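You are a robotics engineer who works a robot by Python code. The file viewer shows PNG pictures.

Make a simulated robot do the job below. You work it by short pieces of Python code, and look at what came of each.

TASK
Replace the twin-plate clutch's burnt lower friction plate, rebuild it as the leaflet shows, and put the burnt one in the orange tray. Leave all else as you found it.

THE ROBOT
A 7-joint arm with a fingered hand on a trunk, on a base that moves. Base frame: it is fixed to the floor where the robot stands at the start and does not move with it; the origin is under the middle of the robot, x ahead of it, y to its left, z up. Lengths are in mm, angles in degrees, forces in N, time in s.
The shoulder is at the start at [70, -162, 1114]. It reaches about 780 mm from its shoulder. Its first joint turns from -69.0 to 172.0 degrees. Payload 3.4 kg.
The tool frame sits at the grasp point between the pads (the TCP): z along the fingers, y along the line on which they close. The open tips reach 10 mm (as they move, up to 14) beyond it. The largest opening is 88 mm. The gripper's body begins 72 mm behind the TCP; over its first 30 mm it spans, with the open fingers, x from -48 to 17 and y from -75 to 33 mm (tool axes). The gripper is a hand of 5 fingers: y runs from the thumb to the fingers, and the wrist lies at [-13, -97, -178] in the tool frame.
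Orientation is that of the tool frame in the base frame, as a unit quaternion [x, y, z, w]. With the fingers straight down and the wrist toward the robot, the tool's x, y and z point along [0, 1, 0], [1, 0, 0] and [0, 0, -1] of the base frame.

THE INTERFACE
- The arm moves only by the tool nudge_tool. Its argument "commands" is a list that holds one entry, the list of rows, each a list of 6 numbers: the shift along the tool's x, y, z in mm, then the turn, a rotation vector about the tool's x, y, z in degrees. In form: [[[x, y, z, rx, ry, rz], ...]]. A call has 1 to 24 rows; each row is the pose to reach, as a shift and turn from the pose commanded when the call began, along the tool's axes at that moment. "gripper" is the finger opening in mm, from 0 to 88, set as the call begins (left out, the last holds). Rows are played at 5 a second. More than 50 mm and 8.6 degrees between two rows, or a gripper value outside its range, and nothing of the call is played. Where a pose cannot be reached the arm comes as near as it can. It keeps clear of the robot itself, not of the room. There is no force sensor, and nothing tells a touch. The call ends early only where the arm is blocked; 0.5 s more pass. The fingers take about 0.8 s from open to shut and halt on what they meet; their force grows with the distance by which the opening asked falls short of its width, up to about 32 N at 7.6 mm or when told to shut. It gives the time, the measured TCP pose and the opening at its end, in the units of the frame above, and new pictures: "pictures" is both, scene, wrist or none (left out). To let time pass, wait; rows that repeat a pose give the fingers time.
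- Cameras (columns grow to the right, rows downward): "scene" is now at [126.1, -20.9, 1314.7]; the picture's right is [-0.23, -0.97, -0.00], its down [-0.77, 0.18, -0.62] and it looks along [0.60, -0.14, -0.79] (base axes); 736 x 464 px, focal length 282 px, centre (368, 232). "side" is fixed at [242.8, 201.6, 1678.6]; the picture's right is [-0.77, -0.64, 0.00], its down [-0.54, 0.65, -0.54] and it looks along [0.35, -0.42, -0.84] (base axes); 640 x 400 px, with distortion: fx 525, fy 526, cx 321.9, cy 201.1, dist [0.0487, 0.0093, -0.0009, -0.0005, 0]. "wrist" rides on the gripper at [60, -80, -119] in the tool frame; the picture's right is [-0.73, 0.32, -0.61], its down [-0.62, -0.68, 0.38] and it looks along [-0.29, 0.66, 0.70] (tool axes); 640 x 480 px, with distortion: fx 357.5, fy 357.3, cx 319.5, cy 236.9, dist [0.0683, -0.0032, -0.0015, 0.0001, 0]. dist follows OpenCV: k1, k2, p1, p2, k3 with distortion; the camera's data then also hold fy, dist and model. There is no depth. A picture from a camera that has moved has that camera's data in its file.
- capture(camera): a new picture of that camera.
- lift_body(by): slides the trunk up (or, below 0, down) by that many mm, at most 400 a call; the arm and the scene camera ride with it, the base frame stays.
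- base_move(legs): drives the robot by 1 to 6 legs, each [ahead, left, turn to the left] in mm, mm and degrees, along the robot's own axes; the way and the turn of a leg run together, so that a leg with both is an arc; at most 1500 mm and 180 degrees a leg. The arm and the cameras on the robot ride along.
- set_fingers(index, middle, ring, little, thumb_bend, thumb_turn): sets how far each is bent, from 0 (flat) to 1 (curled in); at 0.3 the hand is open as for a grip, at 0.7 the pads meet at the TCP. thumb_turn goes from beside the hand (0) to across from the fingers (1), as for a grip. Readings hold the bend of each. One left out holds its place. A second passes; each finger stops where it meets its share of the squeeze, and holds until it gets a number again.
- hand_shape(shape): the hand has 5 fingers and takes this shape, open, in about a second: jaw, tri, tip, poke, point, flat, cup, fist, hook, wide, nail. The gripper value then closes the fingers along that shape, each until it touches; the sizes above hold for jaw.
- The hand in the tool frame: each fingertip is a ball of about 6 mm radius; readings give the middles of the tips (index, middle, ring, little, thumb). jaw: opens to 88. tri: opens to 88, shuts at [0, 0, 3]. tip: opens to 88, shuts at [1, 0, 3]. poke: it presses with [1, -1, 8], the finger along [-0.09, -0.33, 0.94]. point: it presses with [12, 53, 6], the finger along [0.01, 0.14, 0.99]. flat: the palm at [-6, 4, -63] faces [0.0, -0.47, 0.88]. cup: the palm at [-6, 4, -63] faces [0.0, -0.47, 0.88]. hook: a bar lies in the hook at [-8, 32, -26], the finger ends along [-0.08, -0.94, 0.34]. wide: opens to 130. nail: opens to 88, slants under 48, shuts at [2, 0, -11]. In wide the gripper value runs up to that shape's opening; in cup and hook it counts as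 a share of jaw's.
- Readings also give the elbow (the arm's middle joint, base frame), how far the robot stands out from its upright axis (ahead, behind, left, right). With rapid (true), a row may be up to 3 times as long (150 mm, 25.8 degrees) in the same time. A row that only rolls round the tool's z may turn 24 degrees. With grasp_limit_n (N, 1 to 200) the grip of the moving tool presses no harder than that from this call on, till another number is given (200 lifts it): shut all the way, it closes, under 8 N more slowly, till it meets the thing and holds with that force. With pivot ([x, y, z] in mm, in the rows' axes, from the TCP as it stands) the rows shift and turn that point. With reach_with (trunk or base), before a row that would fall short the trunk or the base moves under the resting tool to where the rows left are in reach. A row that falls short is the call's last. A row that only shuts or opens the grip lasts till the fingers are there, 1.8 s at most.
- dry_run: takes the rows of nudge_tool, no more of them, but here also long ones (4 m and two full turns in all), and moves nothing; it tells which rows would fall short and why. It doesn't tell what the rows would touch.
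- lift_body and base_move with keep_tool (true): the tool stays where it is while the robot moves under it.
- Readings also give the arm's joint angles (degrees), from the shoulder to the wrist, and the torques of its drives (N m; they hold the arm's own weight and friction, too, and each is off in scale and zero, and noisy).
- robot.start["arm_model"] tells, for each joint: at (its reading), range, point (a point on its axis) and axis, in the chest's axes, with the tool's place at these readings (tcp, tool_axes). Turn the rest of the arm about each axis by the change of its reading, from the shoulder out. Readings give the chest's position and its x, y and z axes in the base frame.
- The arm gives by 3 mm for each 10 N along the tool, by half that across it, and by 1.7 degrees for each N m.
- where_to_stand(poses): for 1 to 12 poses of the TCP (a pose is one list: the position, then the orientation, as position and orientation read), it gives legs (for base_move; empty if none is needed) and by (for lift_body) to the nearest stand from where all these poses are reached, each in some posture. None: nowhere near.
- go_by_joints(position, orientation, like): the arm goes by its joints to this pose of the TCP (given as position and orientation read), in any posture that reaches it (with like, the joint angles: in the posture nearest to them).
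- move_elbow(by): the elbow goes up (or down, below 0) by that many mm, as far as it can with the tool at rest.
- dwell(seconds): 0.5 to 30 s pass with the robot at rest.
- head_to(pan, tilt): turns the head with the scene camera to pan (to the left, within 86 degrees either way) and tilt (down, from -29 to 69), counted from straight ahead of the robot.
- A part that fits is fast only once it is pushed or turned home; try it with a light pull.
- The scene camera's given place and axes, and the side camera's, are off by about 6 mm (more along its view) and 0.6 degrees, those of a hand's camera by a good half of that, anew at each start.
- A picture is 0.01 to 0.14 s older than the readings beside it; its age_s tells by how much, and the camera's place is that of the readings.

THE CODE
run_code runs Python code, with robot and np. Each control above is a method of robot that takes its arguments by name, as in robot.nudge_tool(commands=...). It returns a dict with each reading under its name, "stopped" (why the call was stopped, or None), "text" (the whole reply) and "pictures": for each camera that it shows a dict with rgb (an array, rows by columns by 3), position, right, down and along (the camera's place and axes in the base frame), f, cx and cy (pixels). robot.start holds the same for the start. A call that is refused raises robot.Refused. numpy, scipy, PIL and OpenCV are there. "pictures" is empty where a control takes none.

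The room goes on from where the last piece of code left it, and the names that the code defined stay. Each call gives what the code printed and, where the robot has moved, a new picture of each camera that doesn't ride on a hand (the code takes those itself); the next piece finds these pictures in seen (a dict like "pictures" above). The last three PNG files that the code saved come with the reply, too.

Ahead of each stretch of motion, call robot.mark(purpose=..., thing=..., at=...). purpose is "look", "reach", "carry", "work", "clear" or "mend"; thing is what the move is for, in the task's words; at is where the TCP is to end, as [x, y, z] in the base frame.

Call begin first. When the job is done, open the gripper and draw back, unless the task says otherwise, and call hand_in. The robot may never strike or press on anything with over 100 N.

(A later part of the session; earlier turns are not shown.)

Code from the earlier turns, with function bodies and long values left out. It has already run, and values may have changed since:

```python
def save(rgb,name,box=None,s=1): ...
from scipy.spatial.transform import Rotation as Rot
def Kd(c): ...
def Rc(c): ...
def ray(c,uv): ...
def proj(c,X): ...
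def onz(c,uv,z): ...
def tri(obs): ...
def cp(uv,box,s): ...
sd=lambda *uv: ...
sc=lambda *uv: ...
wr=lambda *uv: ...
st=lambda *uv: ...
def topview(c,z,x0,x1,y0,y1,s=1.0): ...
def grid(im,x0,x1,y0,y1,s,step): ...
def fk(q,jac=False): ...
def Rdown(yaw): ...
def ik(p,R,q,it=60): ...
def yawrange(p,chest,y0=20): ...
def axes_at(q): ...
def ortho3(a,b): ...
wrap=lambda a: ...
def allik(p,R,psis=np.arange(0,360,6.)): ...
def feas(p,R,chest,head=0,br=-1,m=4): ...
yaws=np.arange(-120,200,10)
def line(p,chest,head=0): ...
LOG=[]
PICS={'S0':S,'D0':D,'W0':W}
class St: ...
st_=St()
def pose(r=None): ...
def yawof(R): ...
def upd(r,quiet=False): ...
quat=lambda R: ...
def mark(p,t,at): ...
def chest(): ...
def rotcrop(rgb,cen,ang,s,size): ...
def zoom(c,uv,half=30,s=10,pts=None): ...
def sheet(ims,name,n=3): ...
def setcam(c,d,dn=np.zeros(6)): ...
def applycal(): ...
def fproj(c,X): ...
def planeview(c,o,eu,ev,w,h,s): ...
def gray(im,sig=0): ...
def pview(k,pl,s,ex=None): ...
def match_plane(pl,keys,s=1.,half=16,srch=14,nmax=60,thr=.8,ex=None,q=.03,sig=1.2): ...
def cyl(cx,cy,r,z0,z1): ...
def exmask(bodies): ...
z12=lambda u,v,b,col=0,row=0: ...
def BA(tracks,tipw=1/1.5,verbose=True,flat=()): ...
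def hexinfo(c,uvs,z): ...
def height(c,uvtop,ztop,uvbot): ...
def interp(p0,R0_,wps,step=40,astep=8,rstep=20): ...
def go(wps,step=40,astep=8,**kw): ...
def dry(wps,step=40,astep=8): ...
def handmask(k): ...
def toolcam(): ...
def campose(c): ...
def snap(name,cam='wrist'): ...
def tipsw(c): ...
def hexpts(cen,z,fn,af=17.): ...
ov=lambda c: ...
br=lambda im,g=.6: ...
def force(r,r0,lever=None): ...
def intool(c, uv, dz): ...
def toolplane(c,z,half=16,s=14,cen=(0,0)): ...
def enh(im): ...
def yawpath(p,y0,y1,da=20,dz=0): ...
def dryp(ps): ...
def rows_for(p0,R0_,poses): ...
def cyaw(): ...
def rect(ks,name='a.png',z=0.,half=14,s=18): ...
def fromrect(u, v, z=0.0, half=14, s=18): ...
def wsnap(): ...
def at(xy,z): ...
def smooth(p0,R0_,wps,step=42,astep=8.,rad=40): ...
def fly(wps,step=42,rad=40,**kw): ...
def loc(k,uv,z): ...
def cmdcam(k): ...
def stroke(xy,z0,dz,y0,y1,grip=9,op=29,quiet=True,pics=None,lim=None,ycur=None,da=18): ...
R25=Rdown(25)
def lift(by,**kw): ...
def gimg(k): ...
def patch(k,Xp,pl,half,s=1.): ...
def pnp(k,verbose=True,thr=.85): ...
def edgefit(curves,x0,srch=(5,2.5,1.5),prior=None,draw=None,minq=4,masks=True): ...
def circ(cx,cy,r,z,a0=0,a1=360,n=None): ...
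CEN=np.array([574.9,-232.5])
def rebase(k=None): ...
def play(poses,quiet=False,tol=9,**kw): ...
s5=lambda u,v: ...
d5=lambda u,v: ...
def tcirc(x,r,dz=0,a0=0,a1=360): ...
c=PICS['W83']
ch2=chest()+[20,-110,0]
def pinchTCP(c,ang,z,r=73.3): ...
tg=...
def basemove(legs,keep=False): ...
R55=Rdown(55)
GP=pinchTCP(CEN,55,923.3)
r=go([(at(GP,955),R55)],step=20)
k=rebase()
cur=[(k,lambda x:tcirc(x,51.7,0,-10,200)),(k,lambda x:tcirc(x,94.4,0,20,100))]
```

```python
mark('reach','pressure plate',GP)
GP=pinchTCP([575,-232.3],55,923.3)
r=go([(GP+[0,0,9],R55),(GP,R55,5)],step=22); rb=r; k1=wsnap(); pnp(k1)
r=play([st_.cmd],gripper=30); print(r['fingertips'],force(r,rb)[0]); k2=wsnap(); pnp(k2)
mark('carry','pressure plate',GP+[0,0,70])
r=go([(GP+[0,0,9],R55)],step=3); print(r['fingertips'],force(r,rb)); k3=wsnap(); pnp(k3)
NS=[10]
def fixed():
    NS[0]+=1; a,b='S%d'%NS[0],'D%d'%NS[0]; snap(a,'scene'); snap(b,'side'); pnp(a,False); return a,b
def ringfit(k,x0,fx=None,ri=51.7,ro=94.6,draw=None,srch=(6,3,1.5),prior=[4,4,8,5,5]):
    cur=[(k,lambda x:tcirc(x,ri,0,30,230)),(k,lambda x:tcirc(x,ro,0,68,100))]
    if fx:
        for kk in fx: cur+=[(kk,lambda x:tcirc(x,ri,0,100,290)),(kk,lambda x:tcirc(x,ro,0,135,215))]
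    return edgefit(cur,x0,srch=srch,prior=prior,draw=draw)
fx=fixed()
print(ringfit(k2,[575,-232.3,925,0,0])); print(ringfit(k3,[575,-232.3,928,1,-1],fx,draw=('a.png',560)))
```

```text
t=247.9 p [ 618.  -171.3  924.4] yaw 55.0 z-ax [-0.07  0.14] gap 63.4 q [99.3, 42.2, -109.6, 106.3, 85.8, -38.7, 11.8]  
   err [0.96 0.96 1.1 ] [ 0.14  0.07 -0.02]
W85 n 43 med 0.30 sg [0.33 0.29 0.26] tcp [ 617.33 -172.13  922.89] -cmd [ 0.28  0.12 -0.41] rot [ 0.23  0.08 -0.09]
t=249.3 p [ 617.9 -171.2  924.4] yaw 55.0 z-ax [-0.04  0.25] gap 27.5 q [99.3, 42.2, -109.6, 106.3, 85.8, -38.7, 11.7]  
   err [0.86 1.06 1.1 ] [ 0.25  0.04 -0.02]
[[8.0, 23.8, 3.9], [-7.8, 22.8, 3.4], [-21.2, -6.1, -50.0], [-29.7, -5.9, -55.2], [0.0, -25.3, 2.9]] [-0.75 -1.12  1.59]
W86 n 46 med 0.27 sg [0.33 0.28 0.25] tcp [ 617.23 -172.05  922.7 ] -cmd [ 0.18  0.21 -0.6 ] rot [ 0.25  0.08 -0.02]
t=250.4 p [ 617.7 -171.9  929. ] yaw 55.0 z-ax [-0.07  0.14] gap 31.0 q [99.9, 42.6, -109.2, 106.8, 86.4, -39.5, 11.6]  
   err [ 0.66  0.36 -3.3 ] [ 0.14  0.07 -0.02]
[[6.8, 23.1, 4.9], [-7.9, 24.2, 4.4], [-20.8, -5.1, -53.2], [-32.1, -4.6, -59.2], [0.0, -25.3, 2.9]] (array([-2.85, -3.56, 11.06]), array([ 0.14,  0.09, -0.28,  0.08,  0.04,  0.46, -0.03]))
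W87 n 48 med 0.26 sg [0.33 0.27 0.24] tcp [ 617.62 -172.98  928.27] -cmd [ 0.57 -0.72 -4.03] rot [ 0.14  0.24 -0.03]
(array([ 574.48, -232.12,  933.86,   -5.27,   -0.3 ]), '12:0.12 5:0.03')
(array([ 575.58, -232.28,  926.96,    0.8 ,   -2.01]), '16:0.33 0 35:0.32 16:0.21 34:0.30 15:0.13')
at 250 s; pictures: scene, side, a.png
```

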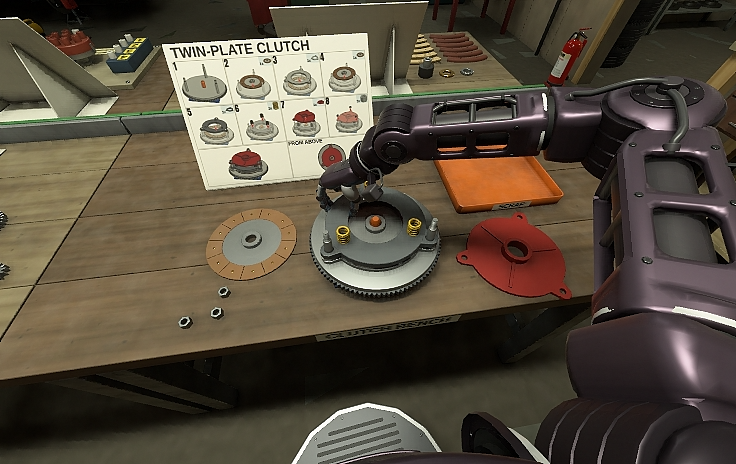

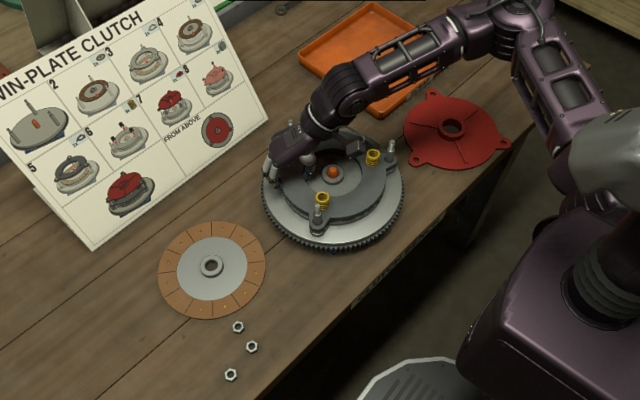

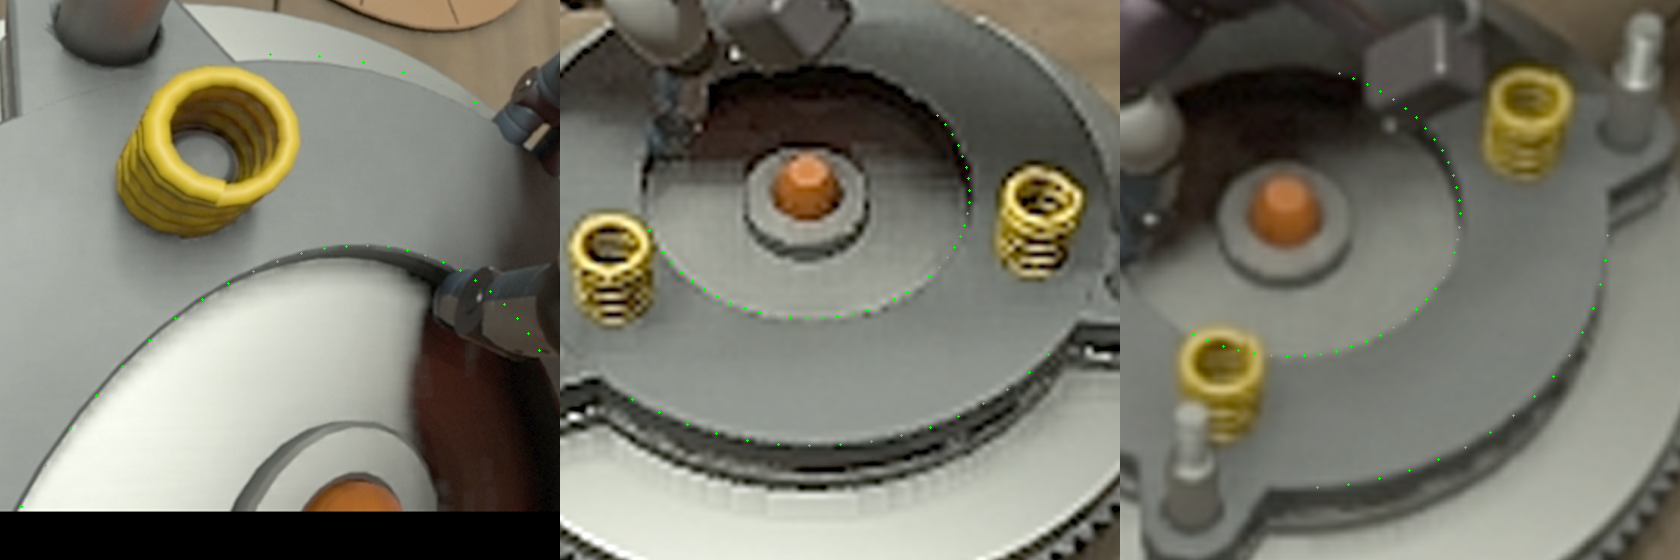

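```python
def wrench(r,r0):
    q=np.array(r['joint angles']); p,R,J,_=fk(q,True); J=J*180/np.pi; J[:3]/=1000; J[3:]/=200
    dt=np.array(r['joint torques'])-np.array(r0['joint torques']); w=1/np.array([.25,.25,.2,.2,.08,.08,.05])
    A=np.vstack([J.T*w[:,None],np.diag([1/20]*3+[1/1.]*3)]); x=np.linalg.lstsq(A,np.r_[dt*w,np.zeros(6)],rcond=None)[0]
    return x,np.sqrt(np.diag(np.linalg.inv(A.T@A)))
x,s_=wrench(st_.r,rb); print(x,s_,'M in tool',st_.cmd[1].T@x[3:]); print(rb['joint torques'],st_.r['joint torques'])
cov=[l for l in LOG if 222<l['time']<227]; print([l['time'] for l in cov]); print(wrench(cov[2],cov[0]))
print(st_.r['bend'])
sheet([br(zoom(PICS[k],(310,310),90,4)) for k in (k2,k3)]+[br(zoom(PICS[fx[0]],(375,235),72,5))],'a.png',3)
```

```text
[-3.04 -4.15 10.07  0.57 -0.22  0.12] [1.09 0.72 0.56 0.16 0.24 0.16] M in tool [-0.6   0.15 -0.12]
[9.45, -1.43, 1.39, -0.48, -0.03, 0.51, 0.03] [13.77, -0.04, 4.12, -0.42, 0.14, 1.26, 0.05]
[222.6, 223.7, 224.7, 226.1]
(array([ 2.21,  2.34,  6.2 , -0.28,  0.01, -0.26]), array([1.04, 0.75, 0.64, 0.16, 0.22, 0.13]))
[0.54, 0.54, 1.0, 1.0, 0.55, 1.0]
at 250 s; pictures: none, as the robot has not moved
```

```python
def Rp(yaw,pitch=0,roll=0): return Rdown(yaw)@Rot.from_rotvec(np.radians([pitch,roll,0])).as_matrix()
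u55=np.array([np.cos(np.radians(55)),np.sin(np.radians(55)),0])
r=go([(GP+u55*1.+[0,0,14],Rp(55,3))],step=3); print(r['fingertips'],wrench(r,rb)[0]); k4=wsnap(); pnp(k4); fx=fixed()
def ringfit(k,x0,fx=None,ri=51.7,ro=94.6,draw=None,srch=(4,2.5,1.5),prior=[4,4,8,5,5]):
    cur=[(k,lambda x:tcirc(x,ri,0,120,230)),(k,lambda x:tcirc(x,ro,0,68,100))] if k else []
    if fx:
        for kk in fx: cur+=[(kk,lambda x:tcirc(x,ri,0,130,290)),(kk,lambda x:tcirc(x,ro,0,135,215))]
    return edgefit(cur,x0,srch=srch,prior=prior,draw=draw)
x4=ringfit(k4,[575,-232.3,936,0,0],fx); print(x4)
r=upd(robot.dwell(seconds=1.5)); print(r['fingertips'],wrench(r,rb)[0]); k5=wsnap(); pnp(k5); fx=fixed(); print(ringfit(k5,x4[0],fx,draw=('a.png',560)))
sheet([br(zoom(PICS[k],(200,300),160,2)) for k in (k2,k3,k4,k5)],'b.png',2)
```

```text
t=251.4 p [ 618.  -172.3  938.4] yaw 54.9 z-ax [-1.7  -2.35] gap 26.7 q [101.6, 40.8, -108.7, 105.0, 89.9, -43.5, 10.2]  
   err [ 0.38 -0.86  1.1 ] [ 0.11 -0.02 -0.06]
[[7.0, 20.6, 4.6], [-6.7, 20.9, 4.1], [-20.9, -6.0, -49.3], [-30.0, -7.8, -54.3], [-0.3, -21.4, 3.5]] [ 1.63  0.03  0.91 -0.11  0.46  0.22]
W88 n 48 med 0.28 sg [0.33 0.27 0.23] tcp [ 617.87 -172.91  938.32] -cmd [ 0.26 -1.47  1.02] rot [ 0.08  0.06 -0.04]
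(array([ 575.35, -232.88,  924.79,    0.04,   -0.22]), '8:0.11 6:0.08 31:0.17 16:0.14 29:0.19 16:0.20')
t=252.9 p [ 617.7 -172.2  938.2] yaw 54.9 z-ax [-1.7  -2.35] gap 28.5 q [101.6, 40.8, -108.7, 105.0, 89.9, -43.5, 10.2]  
[[7.0, 20.6, 4.6], [-6.7, 20.9, 4.1], [-20.6, -6.4, -47.8], [-30.3, -7.1, -51.4], [-0.3, -21.4, 3.5]] [ 0.37 -1.    1.06  0.07  0.21  0.17]
W89 n 48 med 0.30 sg [0.33 0.27 0.23] tcp [ 617.53 -172.85  938.16] -cmd [-0.08 -1.42  0.86] rot [ 0.08  0.1  -0.04]
(array([ 575.33, -232.95,  924.84,    0.09,   -0.13]), '8:0.08 6:0.02 32:0.21 16:0.16 30:0.15 16:0.21')
at 253 s; pictures: scene, side, a.png, b.png
```

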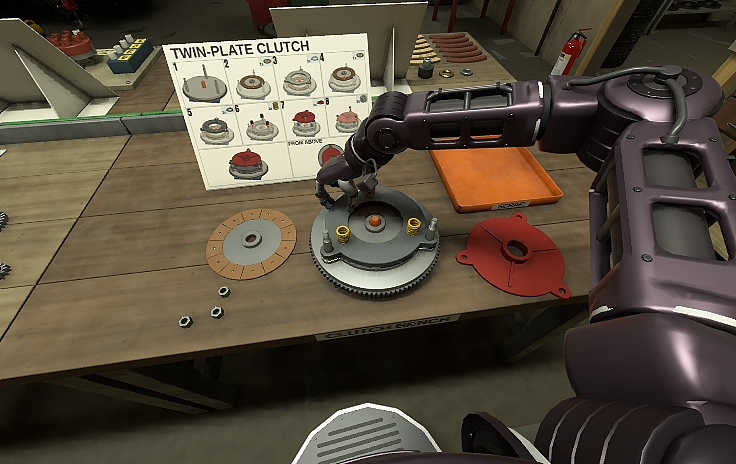

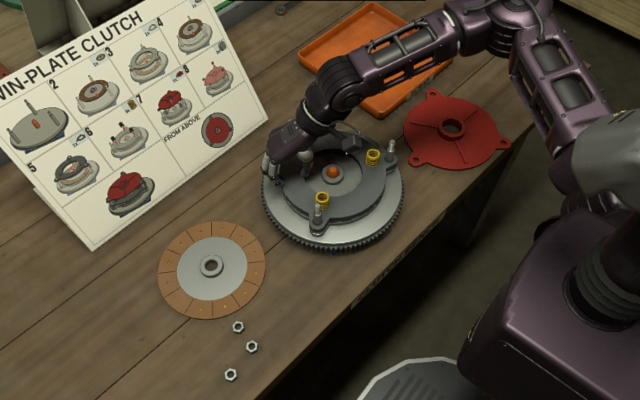

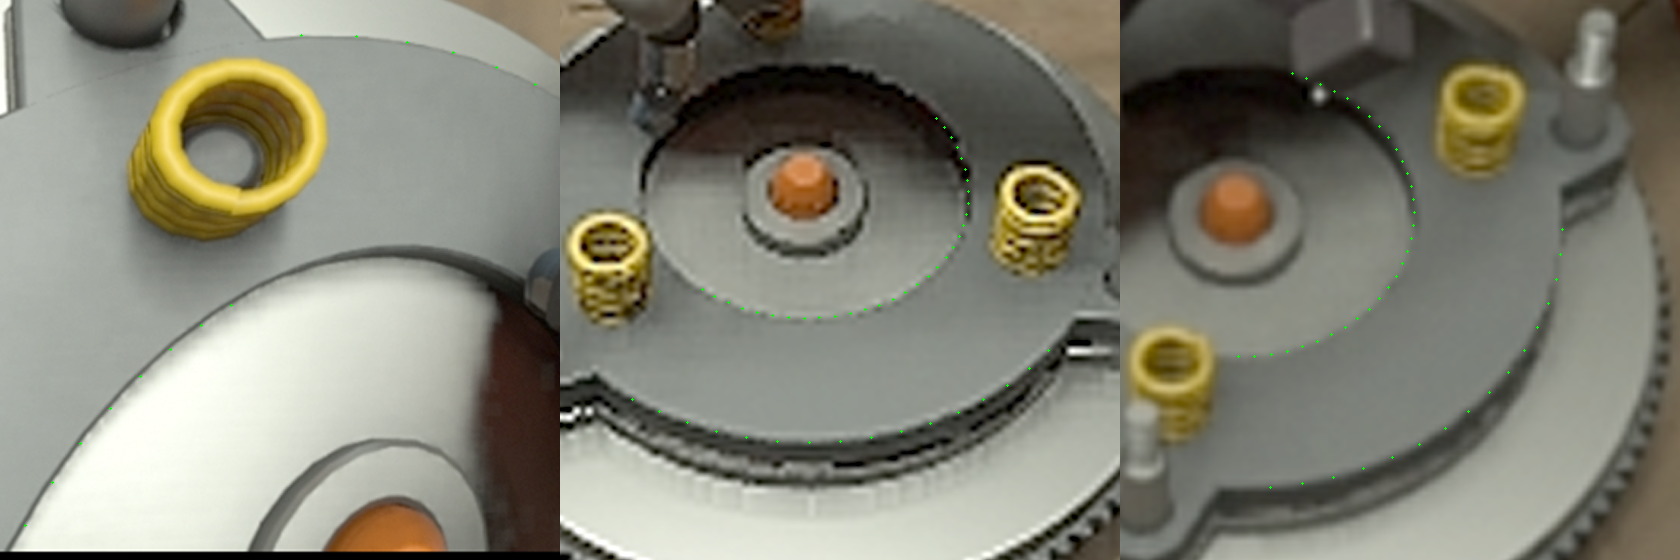

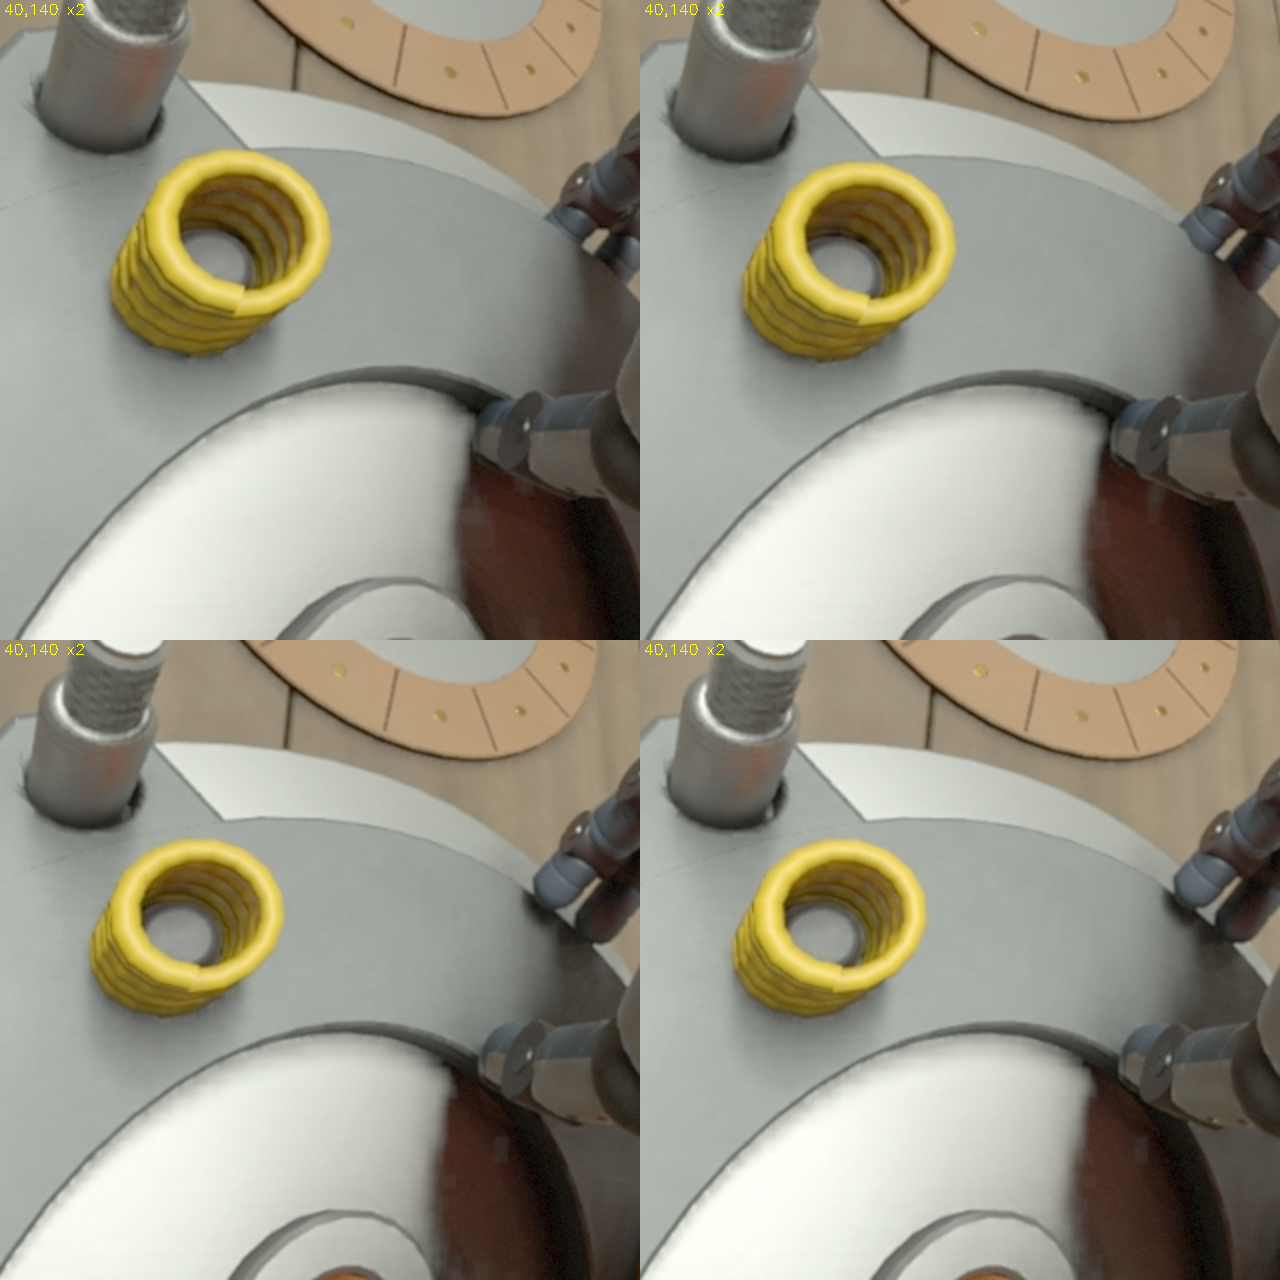

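```python
cur=[]
for kk,a in (('W78',(60,240)),('W79',(60,240)),('W81',(60,240)),('W83',(60,240))):
    cur+=[(kk,lambda x:circ(x[0],x[1],x[3],x[2],0,300)),(kk,lambda x:circ(x[0],x[1],x[4],x[5],120,215))]
cur+=[('W84',lambda x:circ(x[0],x[1],x[3],x[2],20,170))]
for kk in ('S5','D5'): cur+=[(kk,lambda x:circ(x[0],x[1],x[3],x[2]))]
print(edgefit(cur,[575,-232.4,921.5,19,19.3,914.5],srch=(3,2,1.2),draw=('a.png',500),minq=2))
cur=[]
for kk in ('W70','W74','W84','W85','W69','W20','W16'):
    cur+=[(kk,lambda x:circ(x[0],x[1],x[3],x[2])),(kk,lambda x:circ(x[0],x[1],x[4],x[5],225,315)),(kk,lambda x:circ(x[0],x[1],x[6],x[2]))]
print(edgefit(cur,[638,17,862,19,19.3,854.5,10],srch=(3,2,1.2),draw=('b.png',400),minq=2))
cur=[]
for kk in ('W70','W74','W84','W85','W69','D0','S2'):
    cur+=[(kk,lambda x:circ(x[0],x[1],x[3],x[2])),(kk,lambda x:circ(x[0],x[1],x[4],x[2],0,170))]
print(edgefit(cur,[638,17,855,60,91],srch=(3,2,1.2),minq=2))
```

```text
(array([ 575.59, -232.42,  920.1 ,   18.74,   20.13,  911.58]), '38:0.16 19:0.17 10:0.44 12:0.25 9:0.23 11:0.20 14:0.48 15:0.63 23:0.24 61:0.39 53:0.28')
(array([638.63,  15.69, 861.68,  18.85,  19.54, 853.46,  10.21]), '57:0.61 18:0.23 72:0.23 58:0.50 18:0.14 72:0.17 42:0.54 18:0.17 72:0.16 31:0.51 18:0.16 72:0.29 70:0.24 18:0.16 72:0.29 44:0.55 18:0.06 68:0.31 43:0.45 18:0.15 72:0.33')
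(array([638.52,  15.76, 853.39,  59.64,  91.95]), '64:0.21 9:0.37 57:0.16 13:0.24 71:0.19 29:0.28 71:0.16 20:0.34 72:0.20 22:0.13 72:0.19 34:0.33 72:0.17 33:0.26')
at 253 s; pictures: a.png, b.png
```

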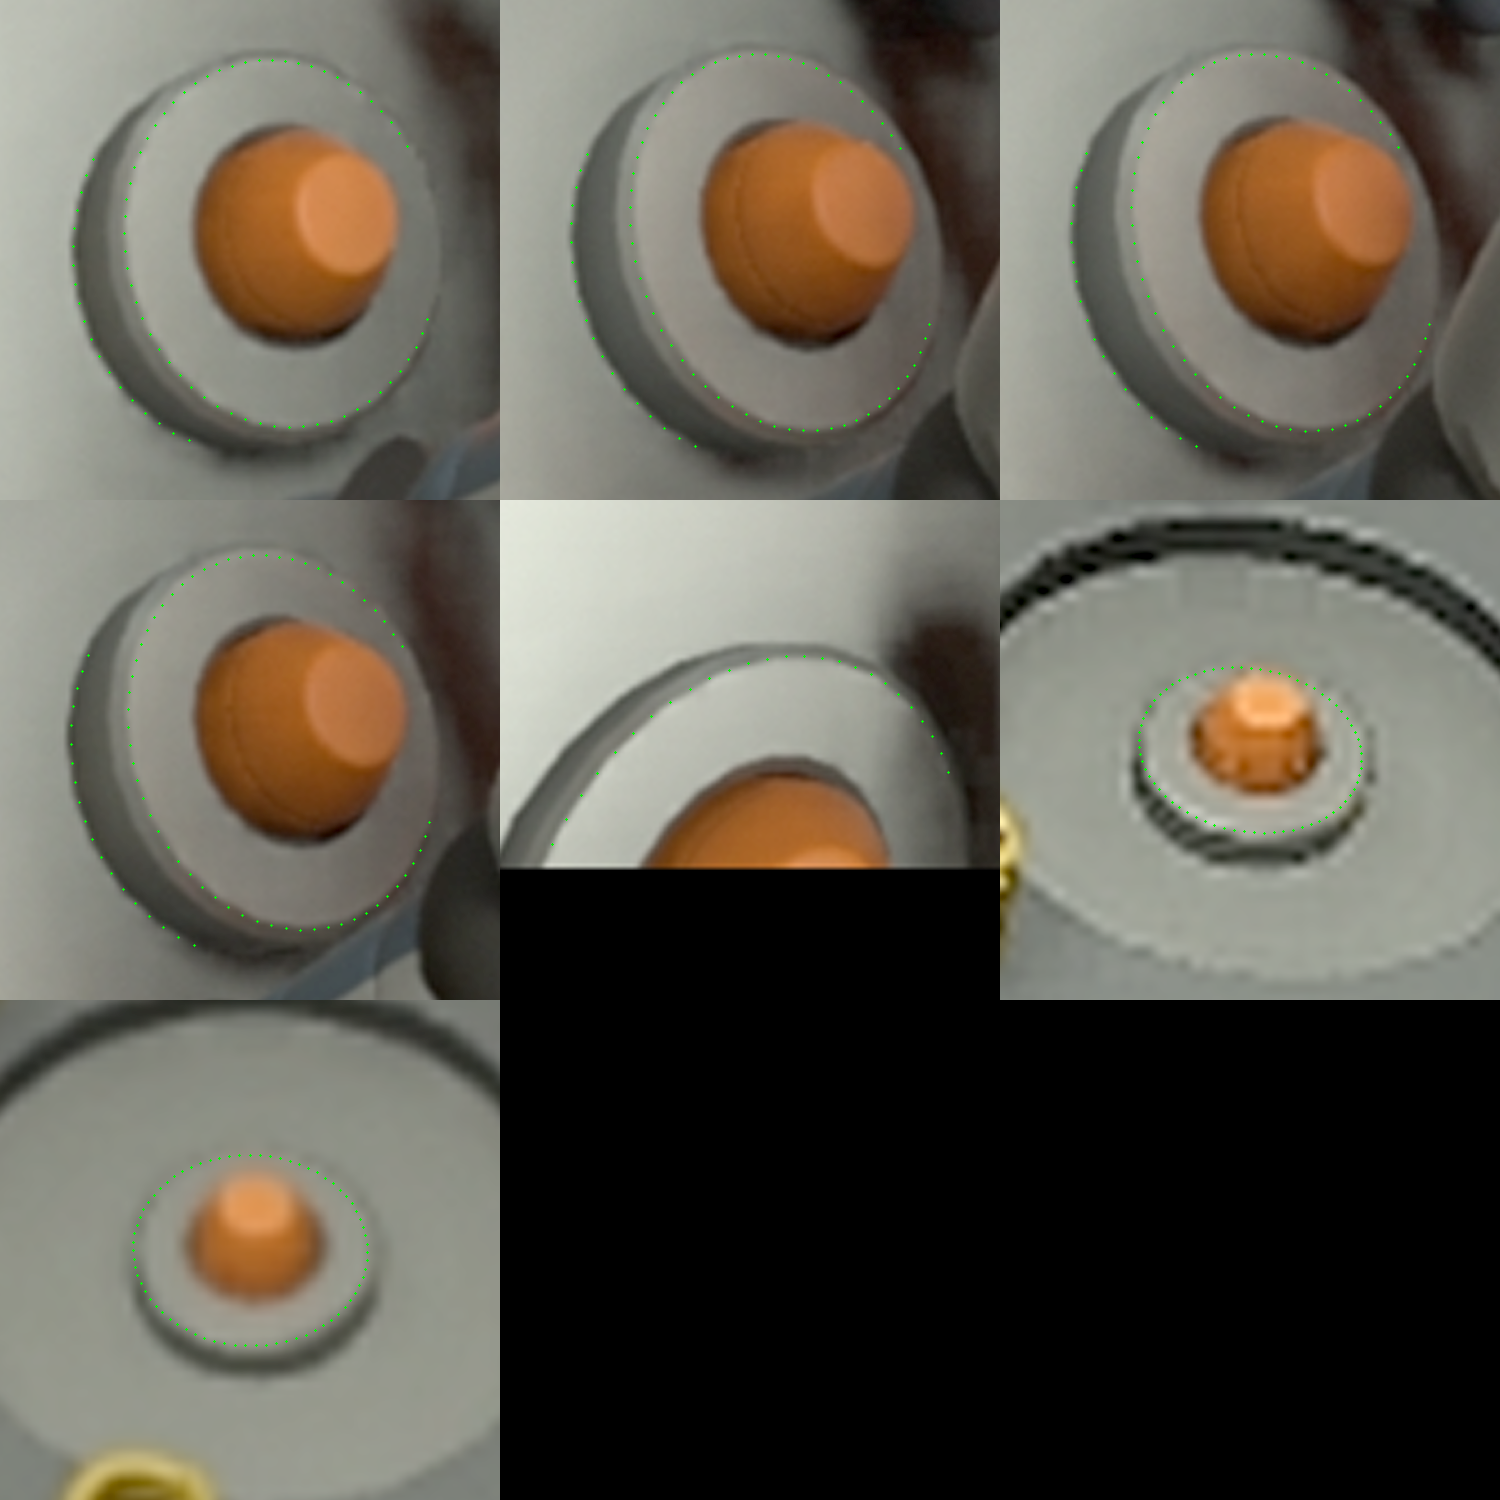

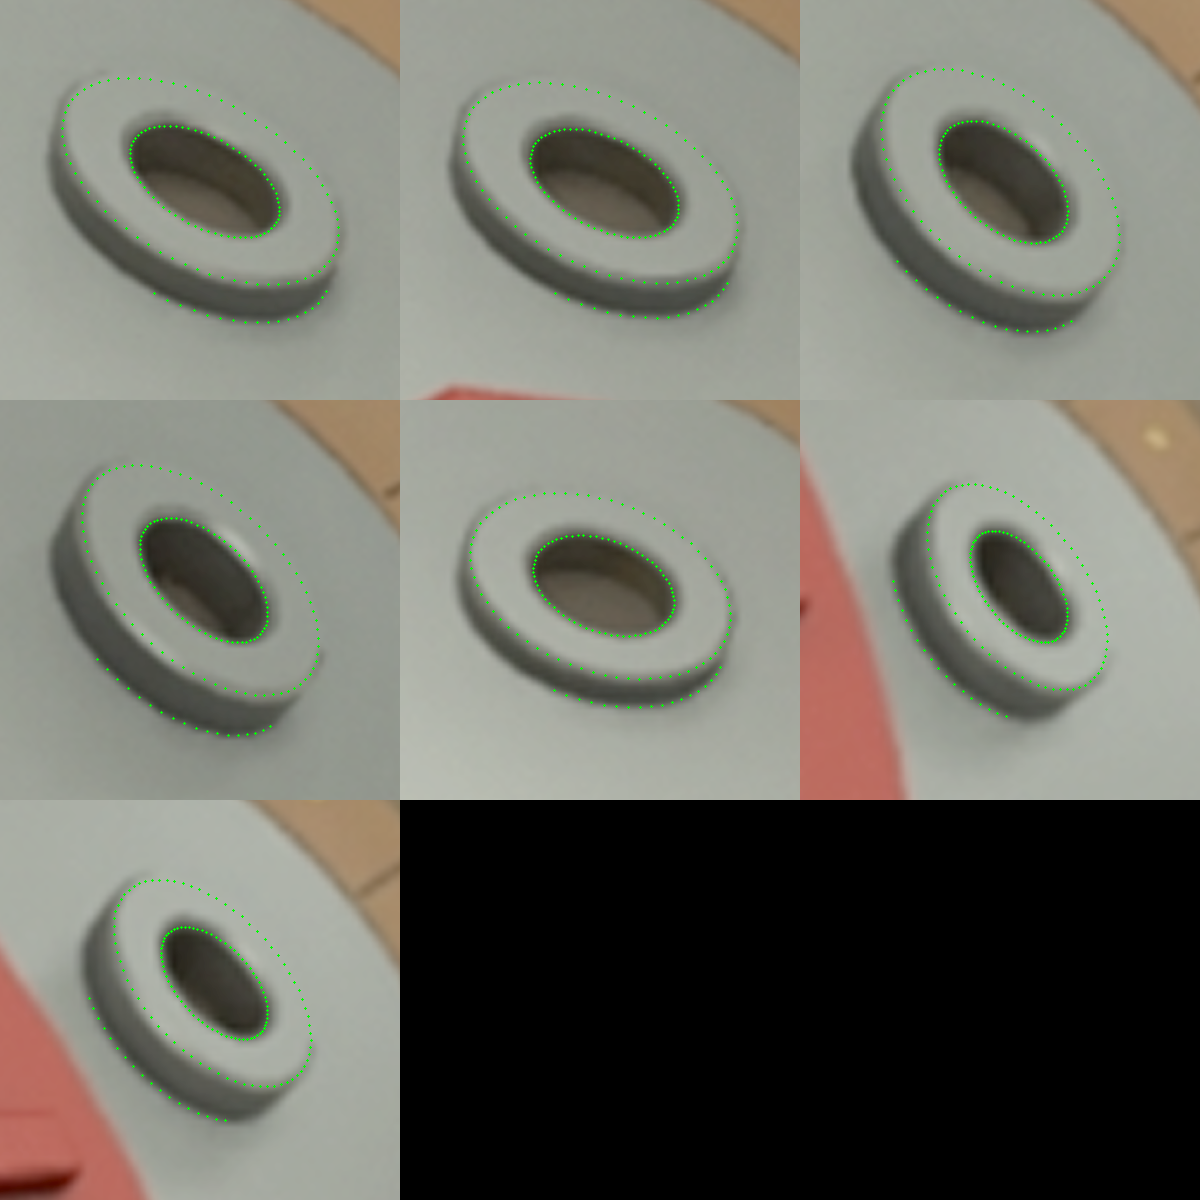

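```python
GH=at([575.3,-232.5],920.8)
mark('mend','upper friction plate',GH)
r=fly([(GP+[0,0,40],R55,14),(at(CEN+[10,15],968),Rdown(35)),(at(GH,950),R25)],gripper=58,rad=15)
r=go([(at(GH,932),R25)],step=9); k=rebase()
r=go([(GH,R25)],step=4); rb=r; k1=wsnap(); pnp(k1); print(r['fingertips'],force(r,LOG[-2])[0])
save(br(PICS[k1]['rgb'],.8),'b.png',None,1.5)
```

```text
t=254.5 p [ 574.1 -231.2  950.7] yaw 25.1 z-ax [0.38 0.17] gap 59.7 q [104.7, 54.5, -110.3, 127.6, 59.4, -55.3, 59.5]  
   err [-1.2  1.3  0.7] [ 0.17 -0.38  0.07]
t=255.3 p [ 573.7 -233.5  932.9] yaw 25.3 z-ax [ 0.25 -0.03] gap 59.7 q [101.8, 54.3, -110.9, 127.1, 55.8, -54.3, 60.6]  
   err [-1.6 -1.   0.9] [-0.03 -0.25  0.32]
W90 n 38 med 0.13 sg [0.43 0.35 0.25] tcp [ 574.66 -233.4   932.96] -cmd [-0.64 -0.9   0.96] rot [ 0.06 -0.18  0.21]
t=256.6 p [ 574.7 -230.7  922.9] yaw 24.9 z-ax [0.28 0.23] gap 59.5 q [99.8, 53.9, -111.0, 126.7, 53.4, -53.8, 61.8]  
   err [-0.6  1.8  2.1] [ 0.23 -0.28 -0.09]
W91 n 28 med 0.16 sg [0.45 0.42 0.34] tcp [ 574.79 -231.86  922.24] -cmd [-0.51  0.64  1.44] rot [ 0.17 -0.28  0.01]
[[6.8, 35.0, 4.0], [-6.5, 34.4, 2.6], [-20.6, -6.4, -47.8], [-30.3, -7.1, -51.4], [-0.5, -35.5, 3.2]] [-1.64 -2.55 -2.17]
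at 257 s; pictures: scene, side, b.png
```

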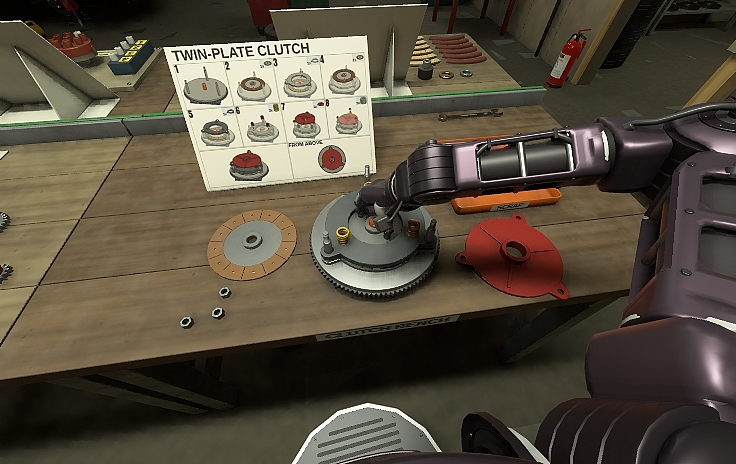

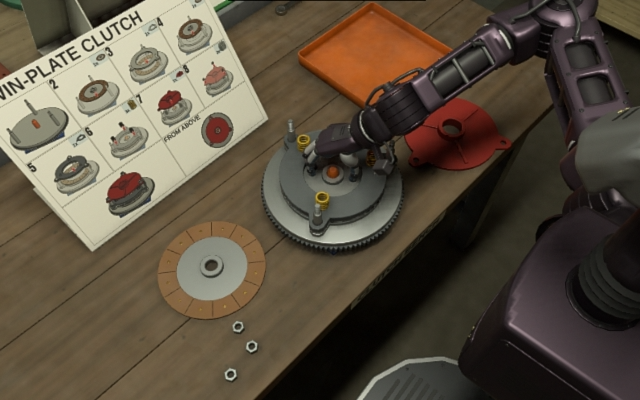

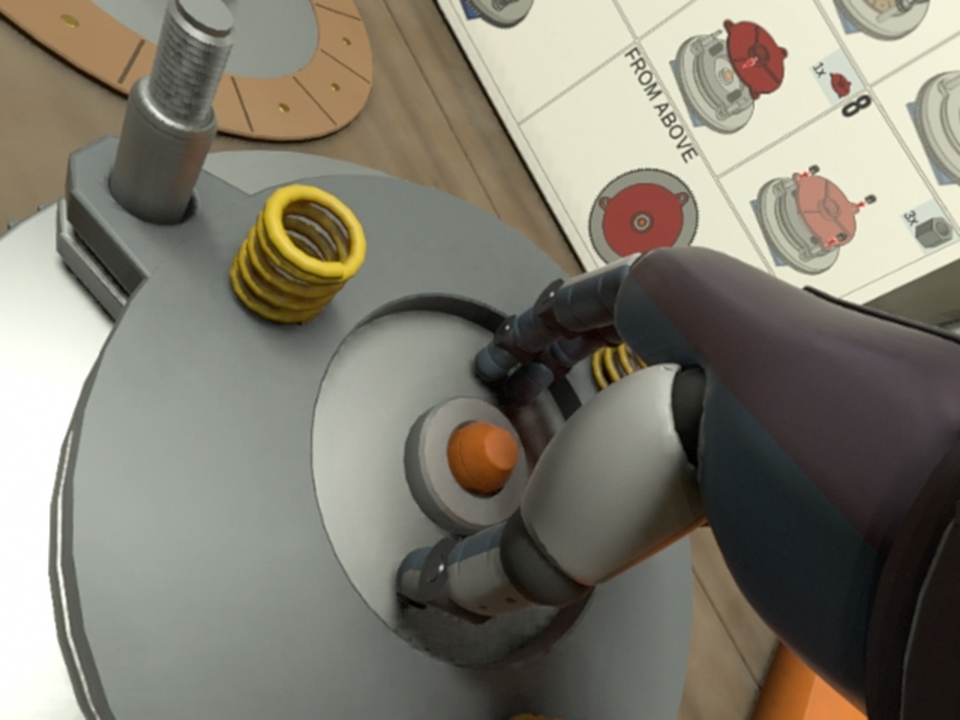

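```python
GH2=GH+[.4,-.6,-1.5]
r=go([(GH2,R25)]); print(r['fingertips'],force(r,rb)[0]); k1=wsnap(); pnp(k1)
r=play([st_.cmd],gripper=22); print(r['fingertips'],force(r,rb)[0]); k2=wsnap(); pnp(k2)
mark('carry','upper friction plate',GH+[0,0,75])
r=go([(GH2+[0,0,15],R25)],step=3); print(r['fingertips'],wrench(r,rb)[0]); k3=wsnap(); pnp(k3); fx=fixed()
def stackfit(k,x0,fx=None,draw=None,srch=(5,3,1.5),yaw=25):
    cur=[(k,lambda x:tcirc(x,51.7,0,yaw+10,yaw+190)),(k,lambda x:tcirc(x,94.6,0,yaw+5,yaw+70)),(k,lambda x:tcirc(x,94.6,0,yaw+110,yaw+165))]
    if fx:
        for kk in fx: cur+=[(kk,lambda x:tcirc(x,94.6,0,yaw+110,yaw+190))]
    return edgefit(cur,x0,srch=srch,prior=[4,4,8,5,5],draw=draw)
print(stackfit(k2,[575,-232.5,925,0,0])); print(stackfit(k3,[575,-232.5,925+pose()[0][2]-921.5,0,0],fx,draw=('a.png',560)))
sheet([br(zoom(PICS[k],(315,305),80,5)) for k in (k2,k3)],'b.png',2)
```

```text
t=257.4 p [ 574.3 -231.2  923.1] yaw 24.9 z-ax [0. 0.] gap 50.1 q [99.9, 53.8, -111.0, 126.5, 54.0, -53.8, 61.5]  
   err [-1.4  1.9  3.8] [ 0.    0.   -0.09]
[[7.2, 31.3, 3.5], [-6.6, 29.9, 3.0], [-20.7, -6.3, -48.8], [-29.8, -6.9, -54.5], [0.3, -29.7, 3.3]] [ 3.28  2.52 -3.46]
W92 n 29 med 0.16 sg [0.45 0.42 0.33] tcp [ 573.97 -231.72  922.81] -cmd [-1.73  1.38  3.51] rot [ 0.11  0.03 -0.16]
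t=258.3 p [ 573.6 -231.7  921.9] yaw 24.9 z-ax [0. 0.] gap 28.0 q [99.9, 53.9, -111.1, 126.5, 53.9, -53.9, 61.5]  
   err [-2.1  1.4  2.6] [ 0.    0.   -0.09]
[[7.0, 22.3, 2.7], [-7.5, 21.7, 2.2], [-21.3, -4.8, -54.0], [-31.0, -4.9, -58.4], [2.2, -22.1, 1.8]] [ 4.53  3.53 -2.58]
W93 n 28 med 0.15 sg [0.45 0.42 0.33] tcp [ 573.6  -232.3   922.16] -cmd [-2.1   0.8   2.86] rot [ 0.05  0.07 -0.23]
t=260.0 p [ 575.4 -232.2  933.9] yaw 25.1 z-ax [0. 0.] gap 18.0 q [103.2, 53.8, -112.1, 126.7, 56.7, -53.8, 60.9]  
   err [-0.3  0.9 -0.4] [-0.   -0.    0.07]
[[6.9, 16.4, 3.0], [-7.4, 14.0, 2.6], [-19.8, -3.9, -55.1], [-31.2, -5.1, -59.3], [-0.2, -15.3, 2.4]] [ 2.72  2.49  1.51 -0.06  0.1   0.05]
W94 n 37 med 0.15 sg [0.43 0.38 0.26] tcp [ 575.97 -232.68  934.9 ] -cmd [0.27 0.42 0.6 ] rot [0.02 0.12 0.  ]
(array([ 574.  , -232.56,  927.22,   -1.09,    0.09]), '23:0.24 12:0.21 4:0.29')
(array([ 574.91, -232.07,  928.44,    2.5 ,   -2.59]), '20:0.19 1:0.34 5:0.46 16:0.34 16:0.25')
at 260 s; pictures: scene, side, a.png, b.png
```

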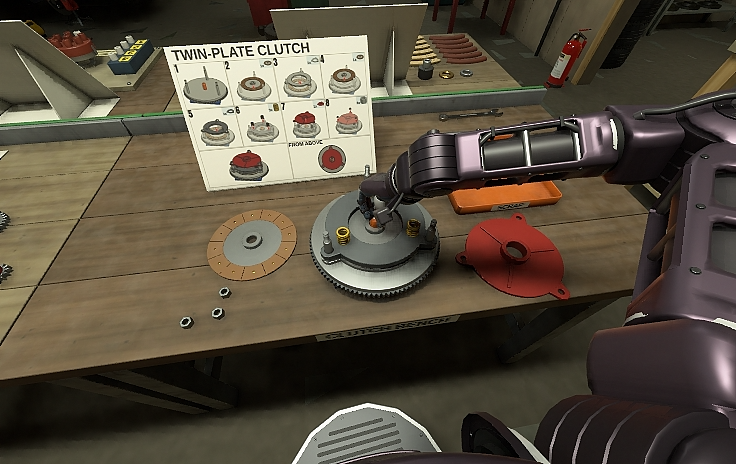

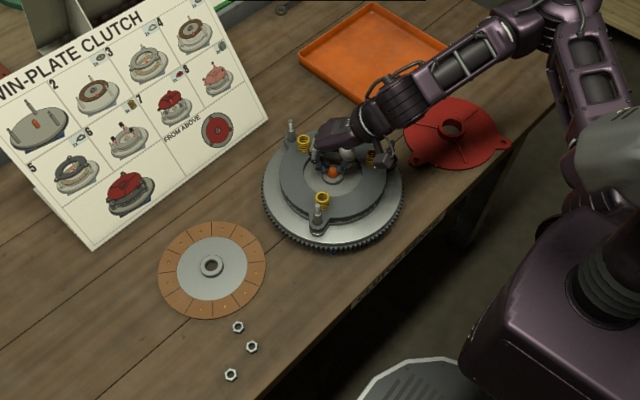

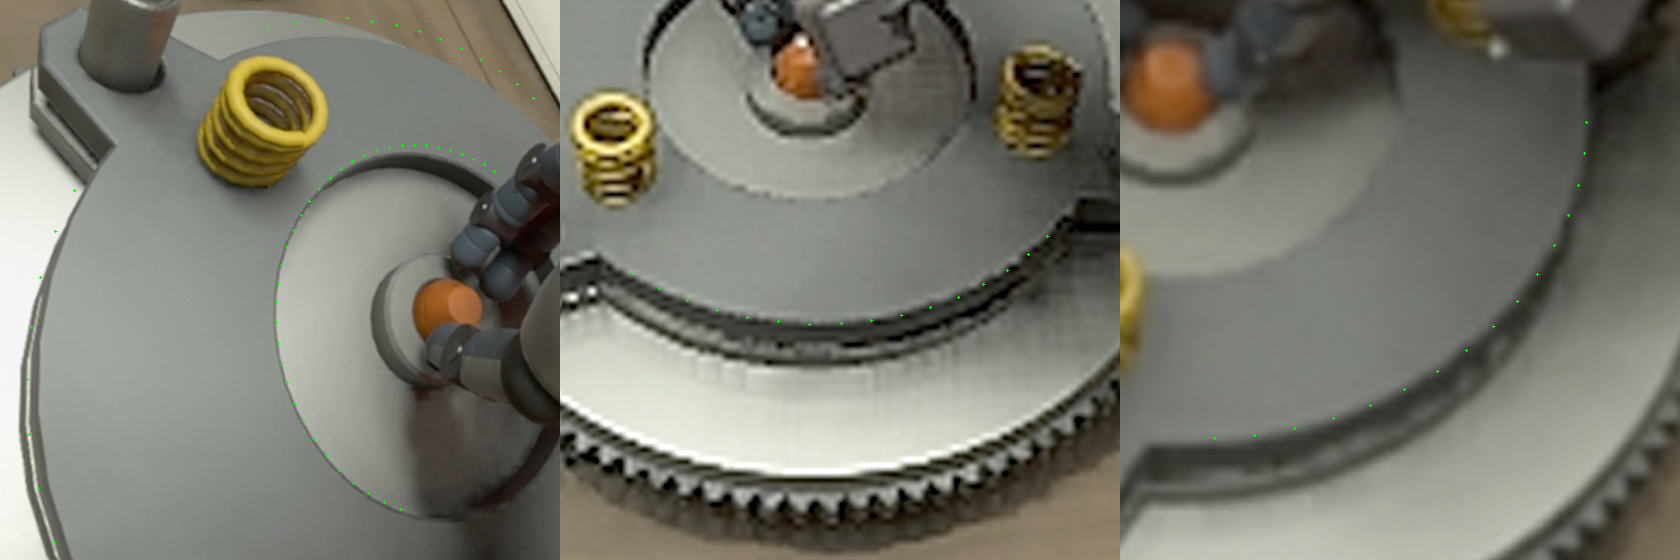

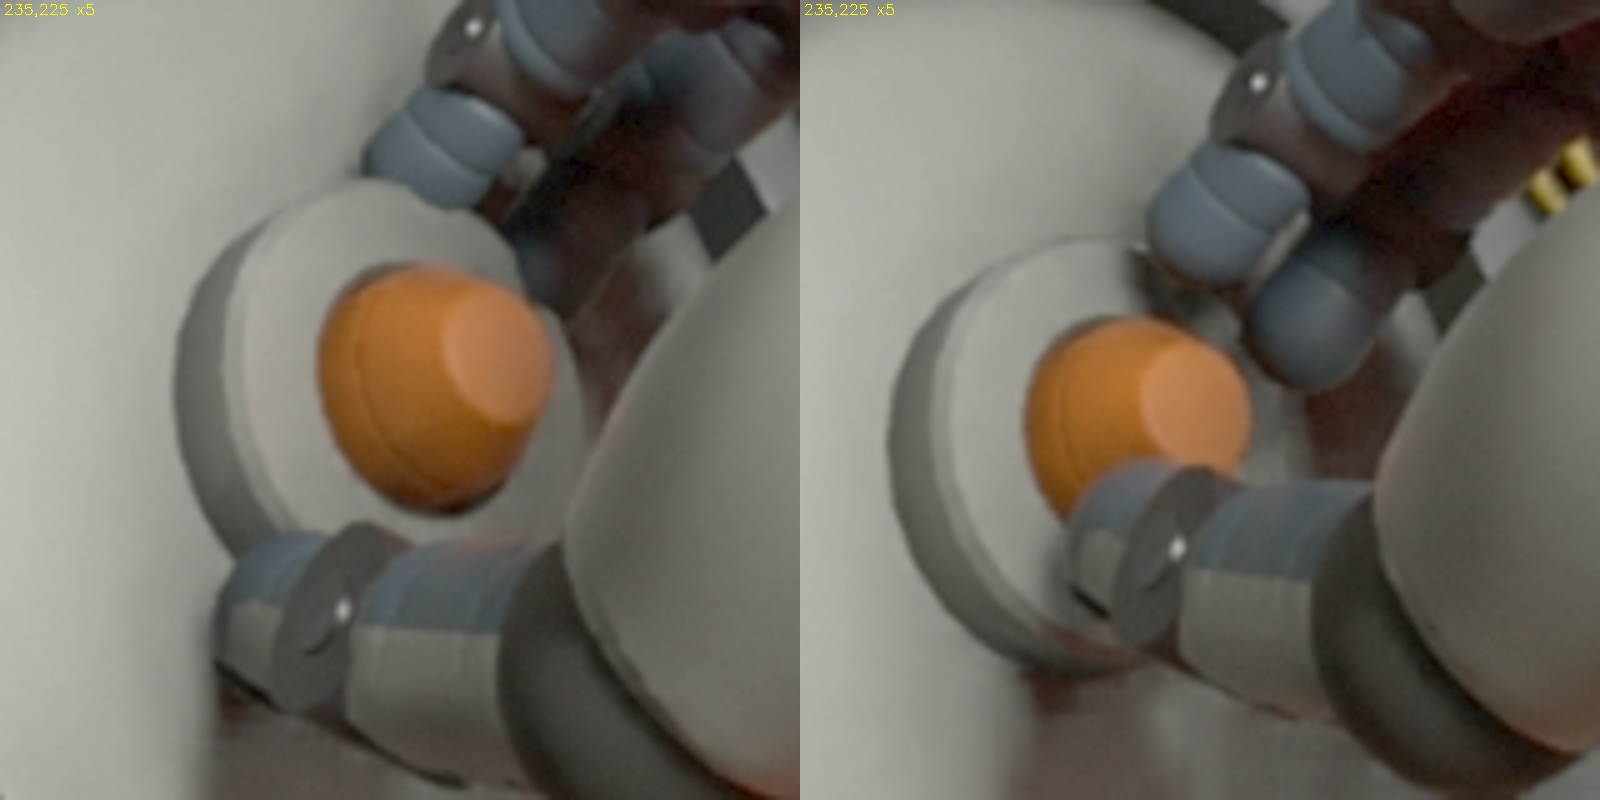

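```python
mark('mend','upper friction plate',GH)
rup=st_.r
GH2=at([575.2,-232.9],921.)
r=play([(at(GH2,932),R25)],gripper=48,quiet=True)
r=go([(GH2,R25)],step=4); rb=r; print(r['fingertips'],force(r,rup)[0])
r=play([(GH2+[0,0,-1.5],R25)],gripper=0,grasp_limit_n=8); print(r['fingertips'],force(r,rup)[0]); k1=wsnap(); pnp(k1)
r=play([(GH2+[0,0,-3.5],R25)],grasp_limit_n=200); print(r['fingertips'],force(r,rup)[0]); k2=wsnap(); pnp(k2)
sheet([br(zoom(PICS[k],(315,305),80,5)) for k in (k1,k2)],'b.png',2)
```

```text
t=261.7 p [ 576.3 -230.8  922.2] yaw 25.1 z-ax [0.12 0.19] gap 47.3 q [101.0, 53.5, -112.3, 126.3, 53.8, -53.2, 62.0]  
   err [1.1 2.1 1.2] [ 0.19 -0.12  0.07]
[[7.9, 30.1, 2.8], [-7.1, 29.8, 3.4], [-21.5, -6.3, -46.3], [-31.0, -8.1, -52.1], [0.8, -31.1, 2.0]] [-0.53 -0.37 -1.51]
t=262.3 p [ 575.  -231.4  923. ] yaw 25.1 z-ax [0.12 0.19] gap 39.0 q [100.9, 53.6, -112.3, 126.3, 53.8, -53.1, 62.0]  
   err [-0.2  1.5  3.5] [ 0.19 -0.12  0.07]
[[8.6, 23.9, 2.9], [-7.1, 23.4, 2.9], [-21.5, -6.3, -46.3], [-31.0, -8.1, -52.1], [-0.5, -28.2, 2.4]] [-0.19  0.2  -4.89]
W95 n 30 med 0.18 sg [0.44 0.41 0.33] tcp [ 575.24 -231.72  922.81] -cmd [0.04 1.18 3.31] rot [ 0.07 -0.04 -0.11]
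t=263.1 p [ 575.1 -231.   923. ] yaw 25.1 z-ax [0.18 0.29] gap 32.2 q [100.8, 53.6, -112.2, 126.3, 53.7, -53.1, 62.0]  
   err [-0.1  1.9  5.5] [ 0.29 -0.18  0.07]
[[7.7, 20.0, 3.0], [-8.1, 20.6, 2.4], [-21.1, -5.9, -48.2], [-31.7, -7.4, -53.0], [-0.3, -24.8, 2.3]] [-1.18 -0.39 -7.23]
W96 n 31 med 0.16 sg [0.44 0.41 0.31] tcp [ 575.3  -231.35  923.02] -cmd [0.1  1.55 5.52] rot [ 0.19 -0.14 -0.12]
at 263 s; pictures: scene, side, b.png
```

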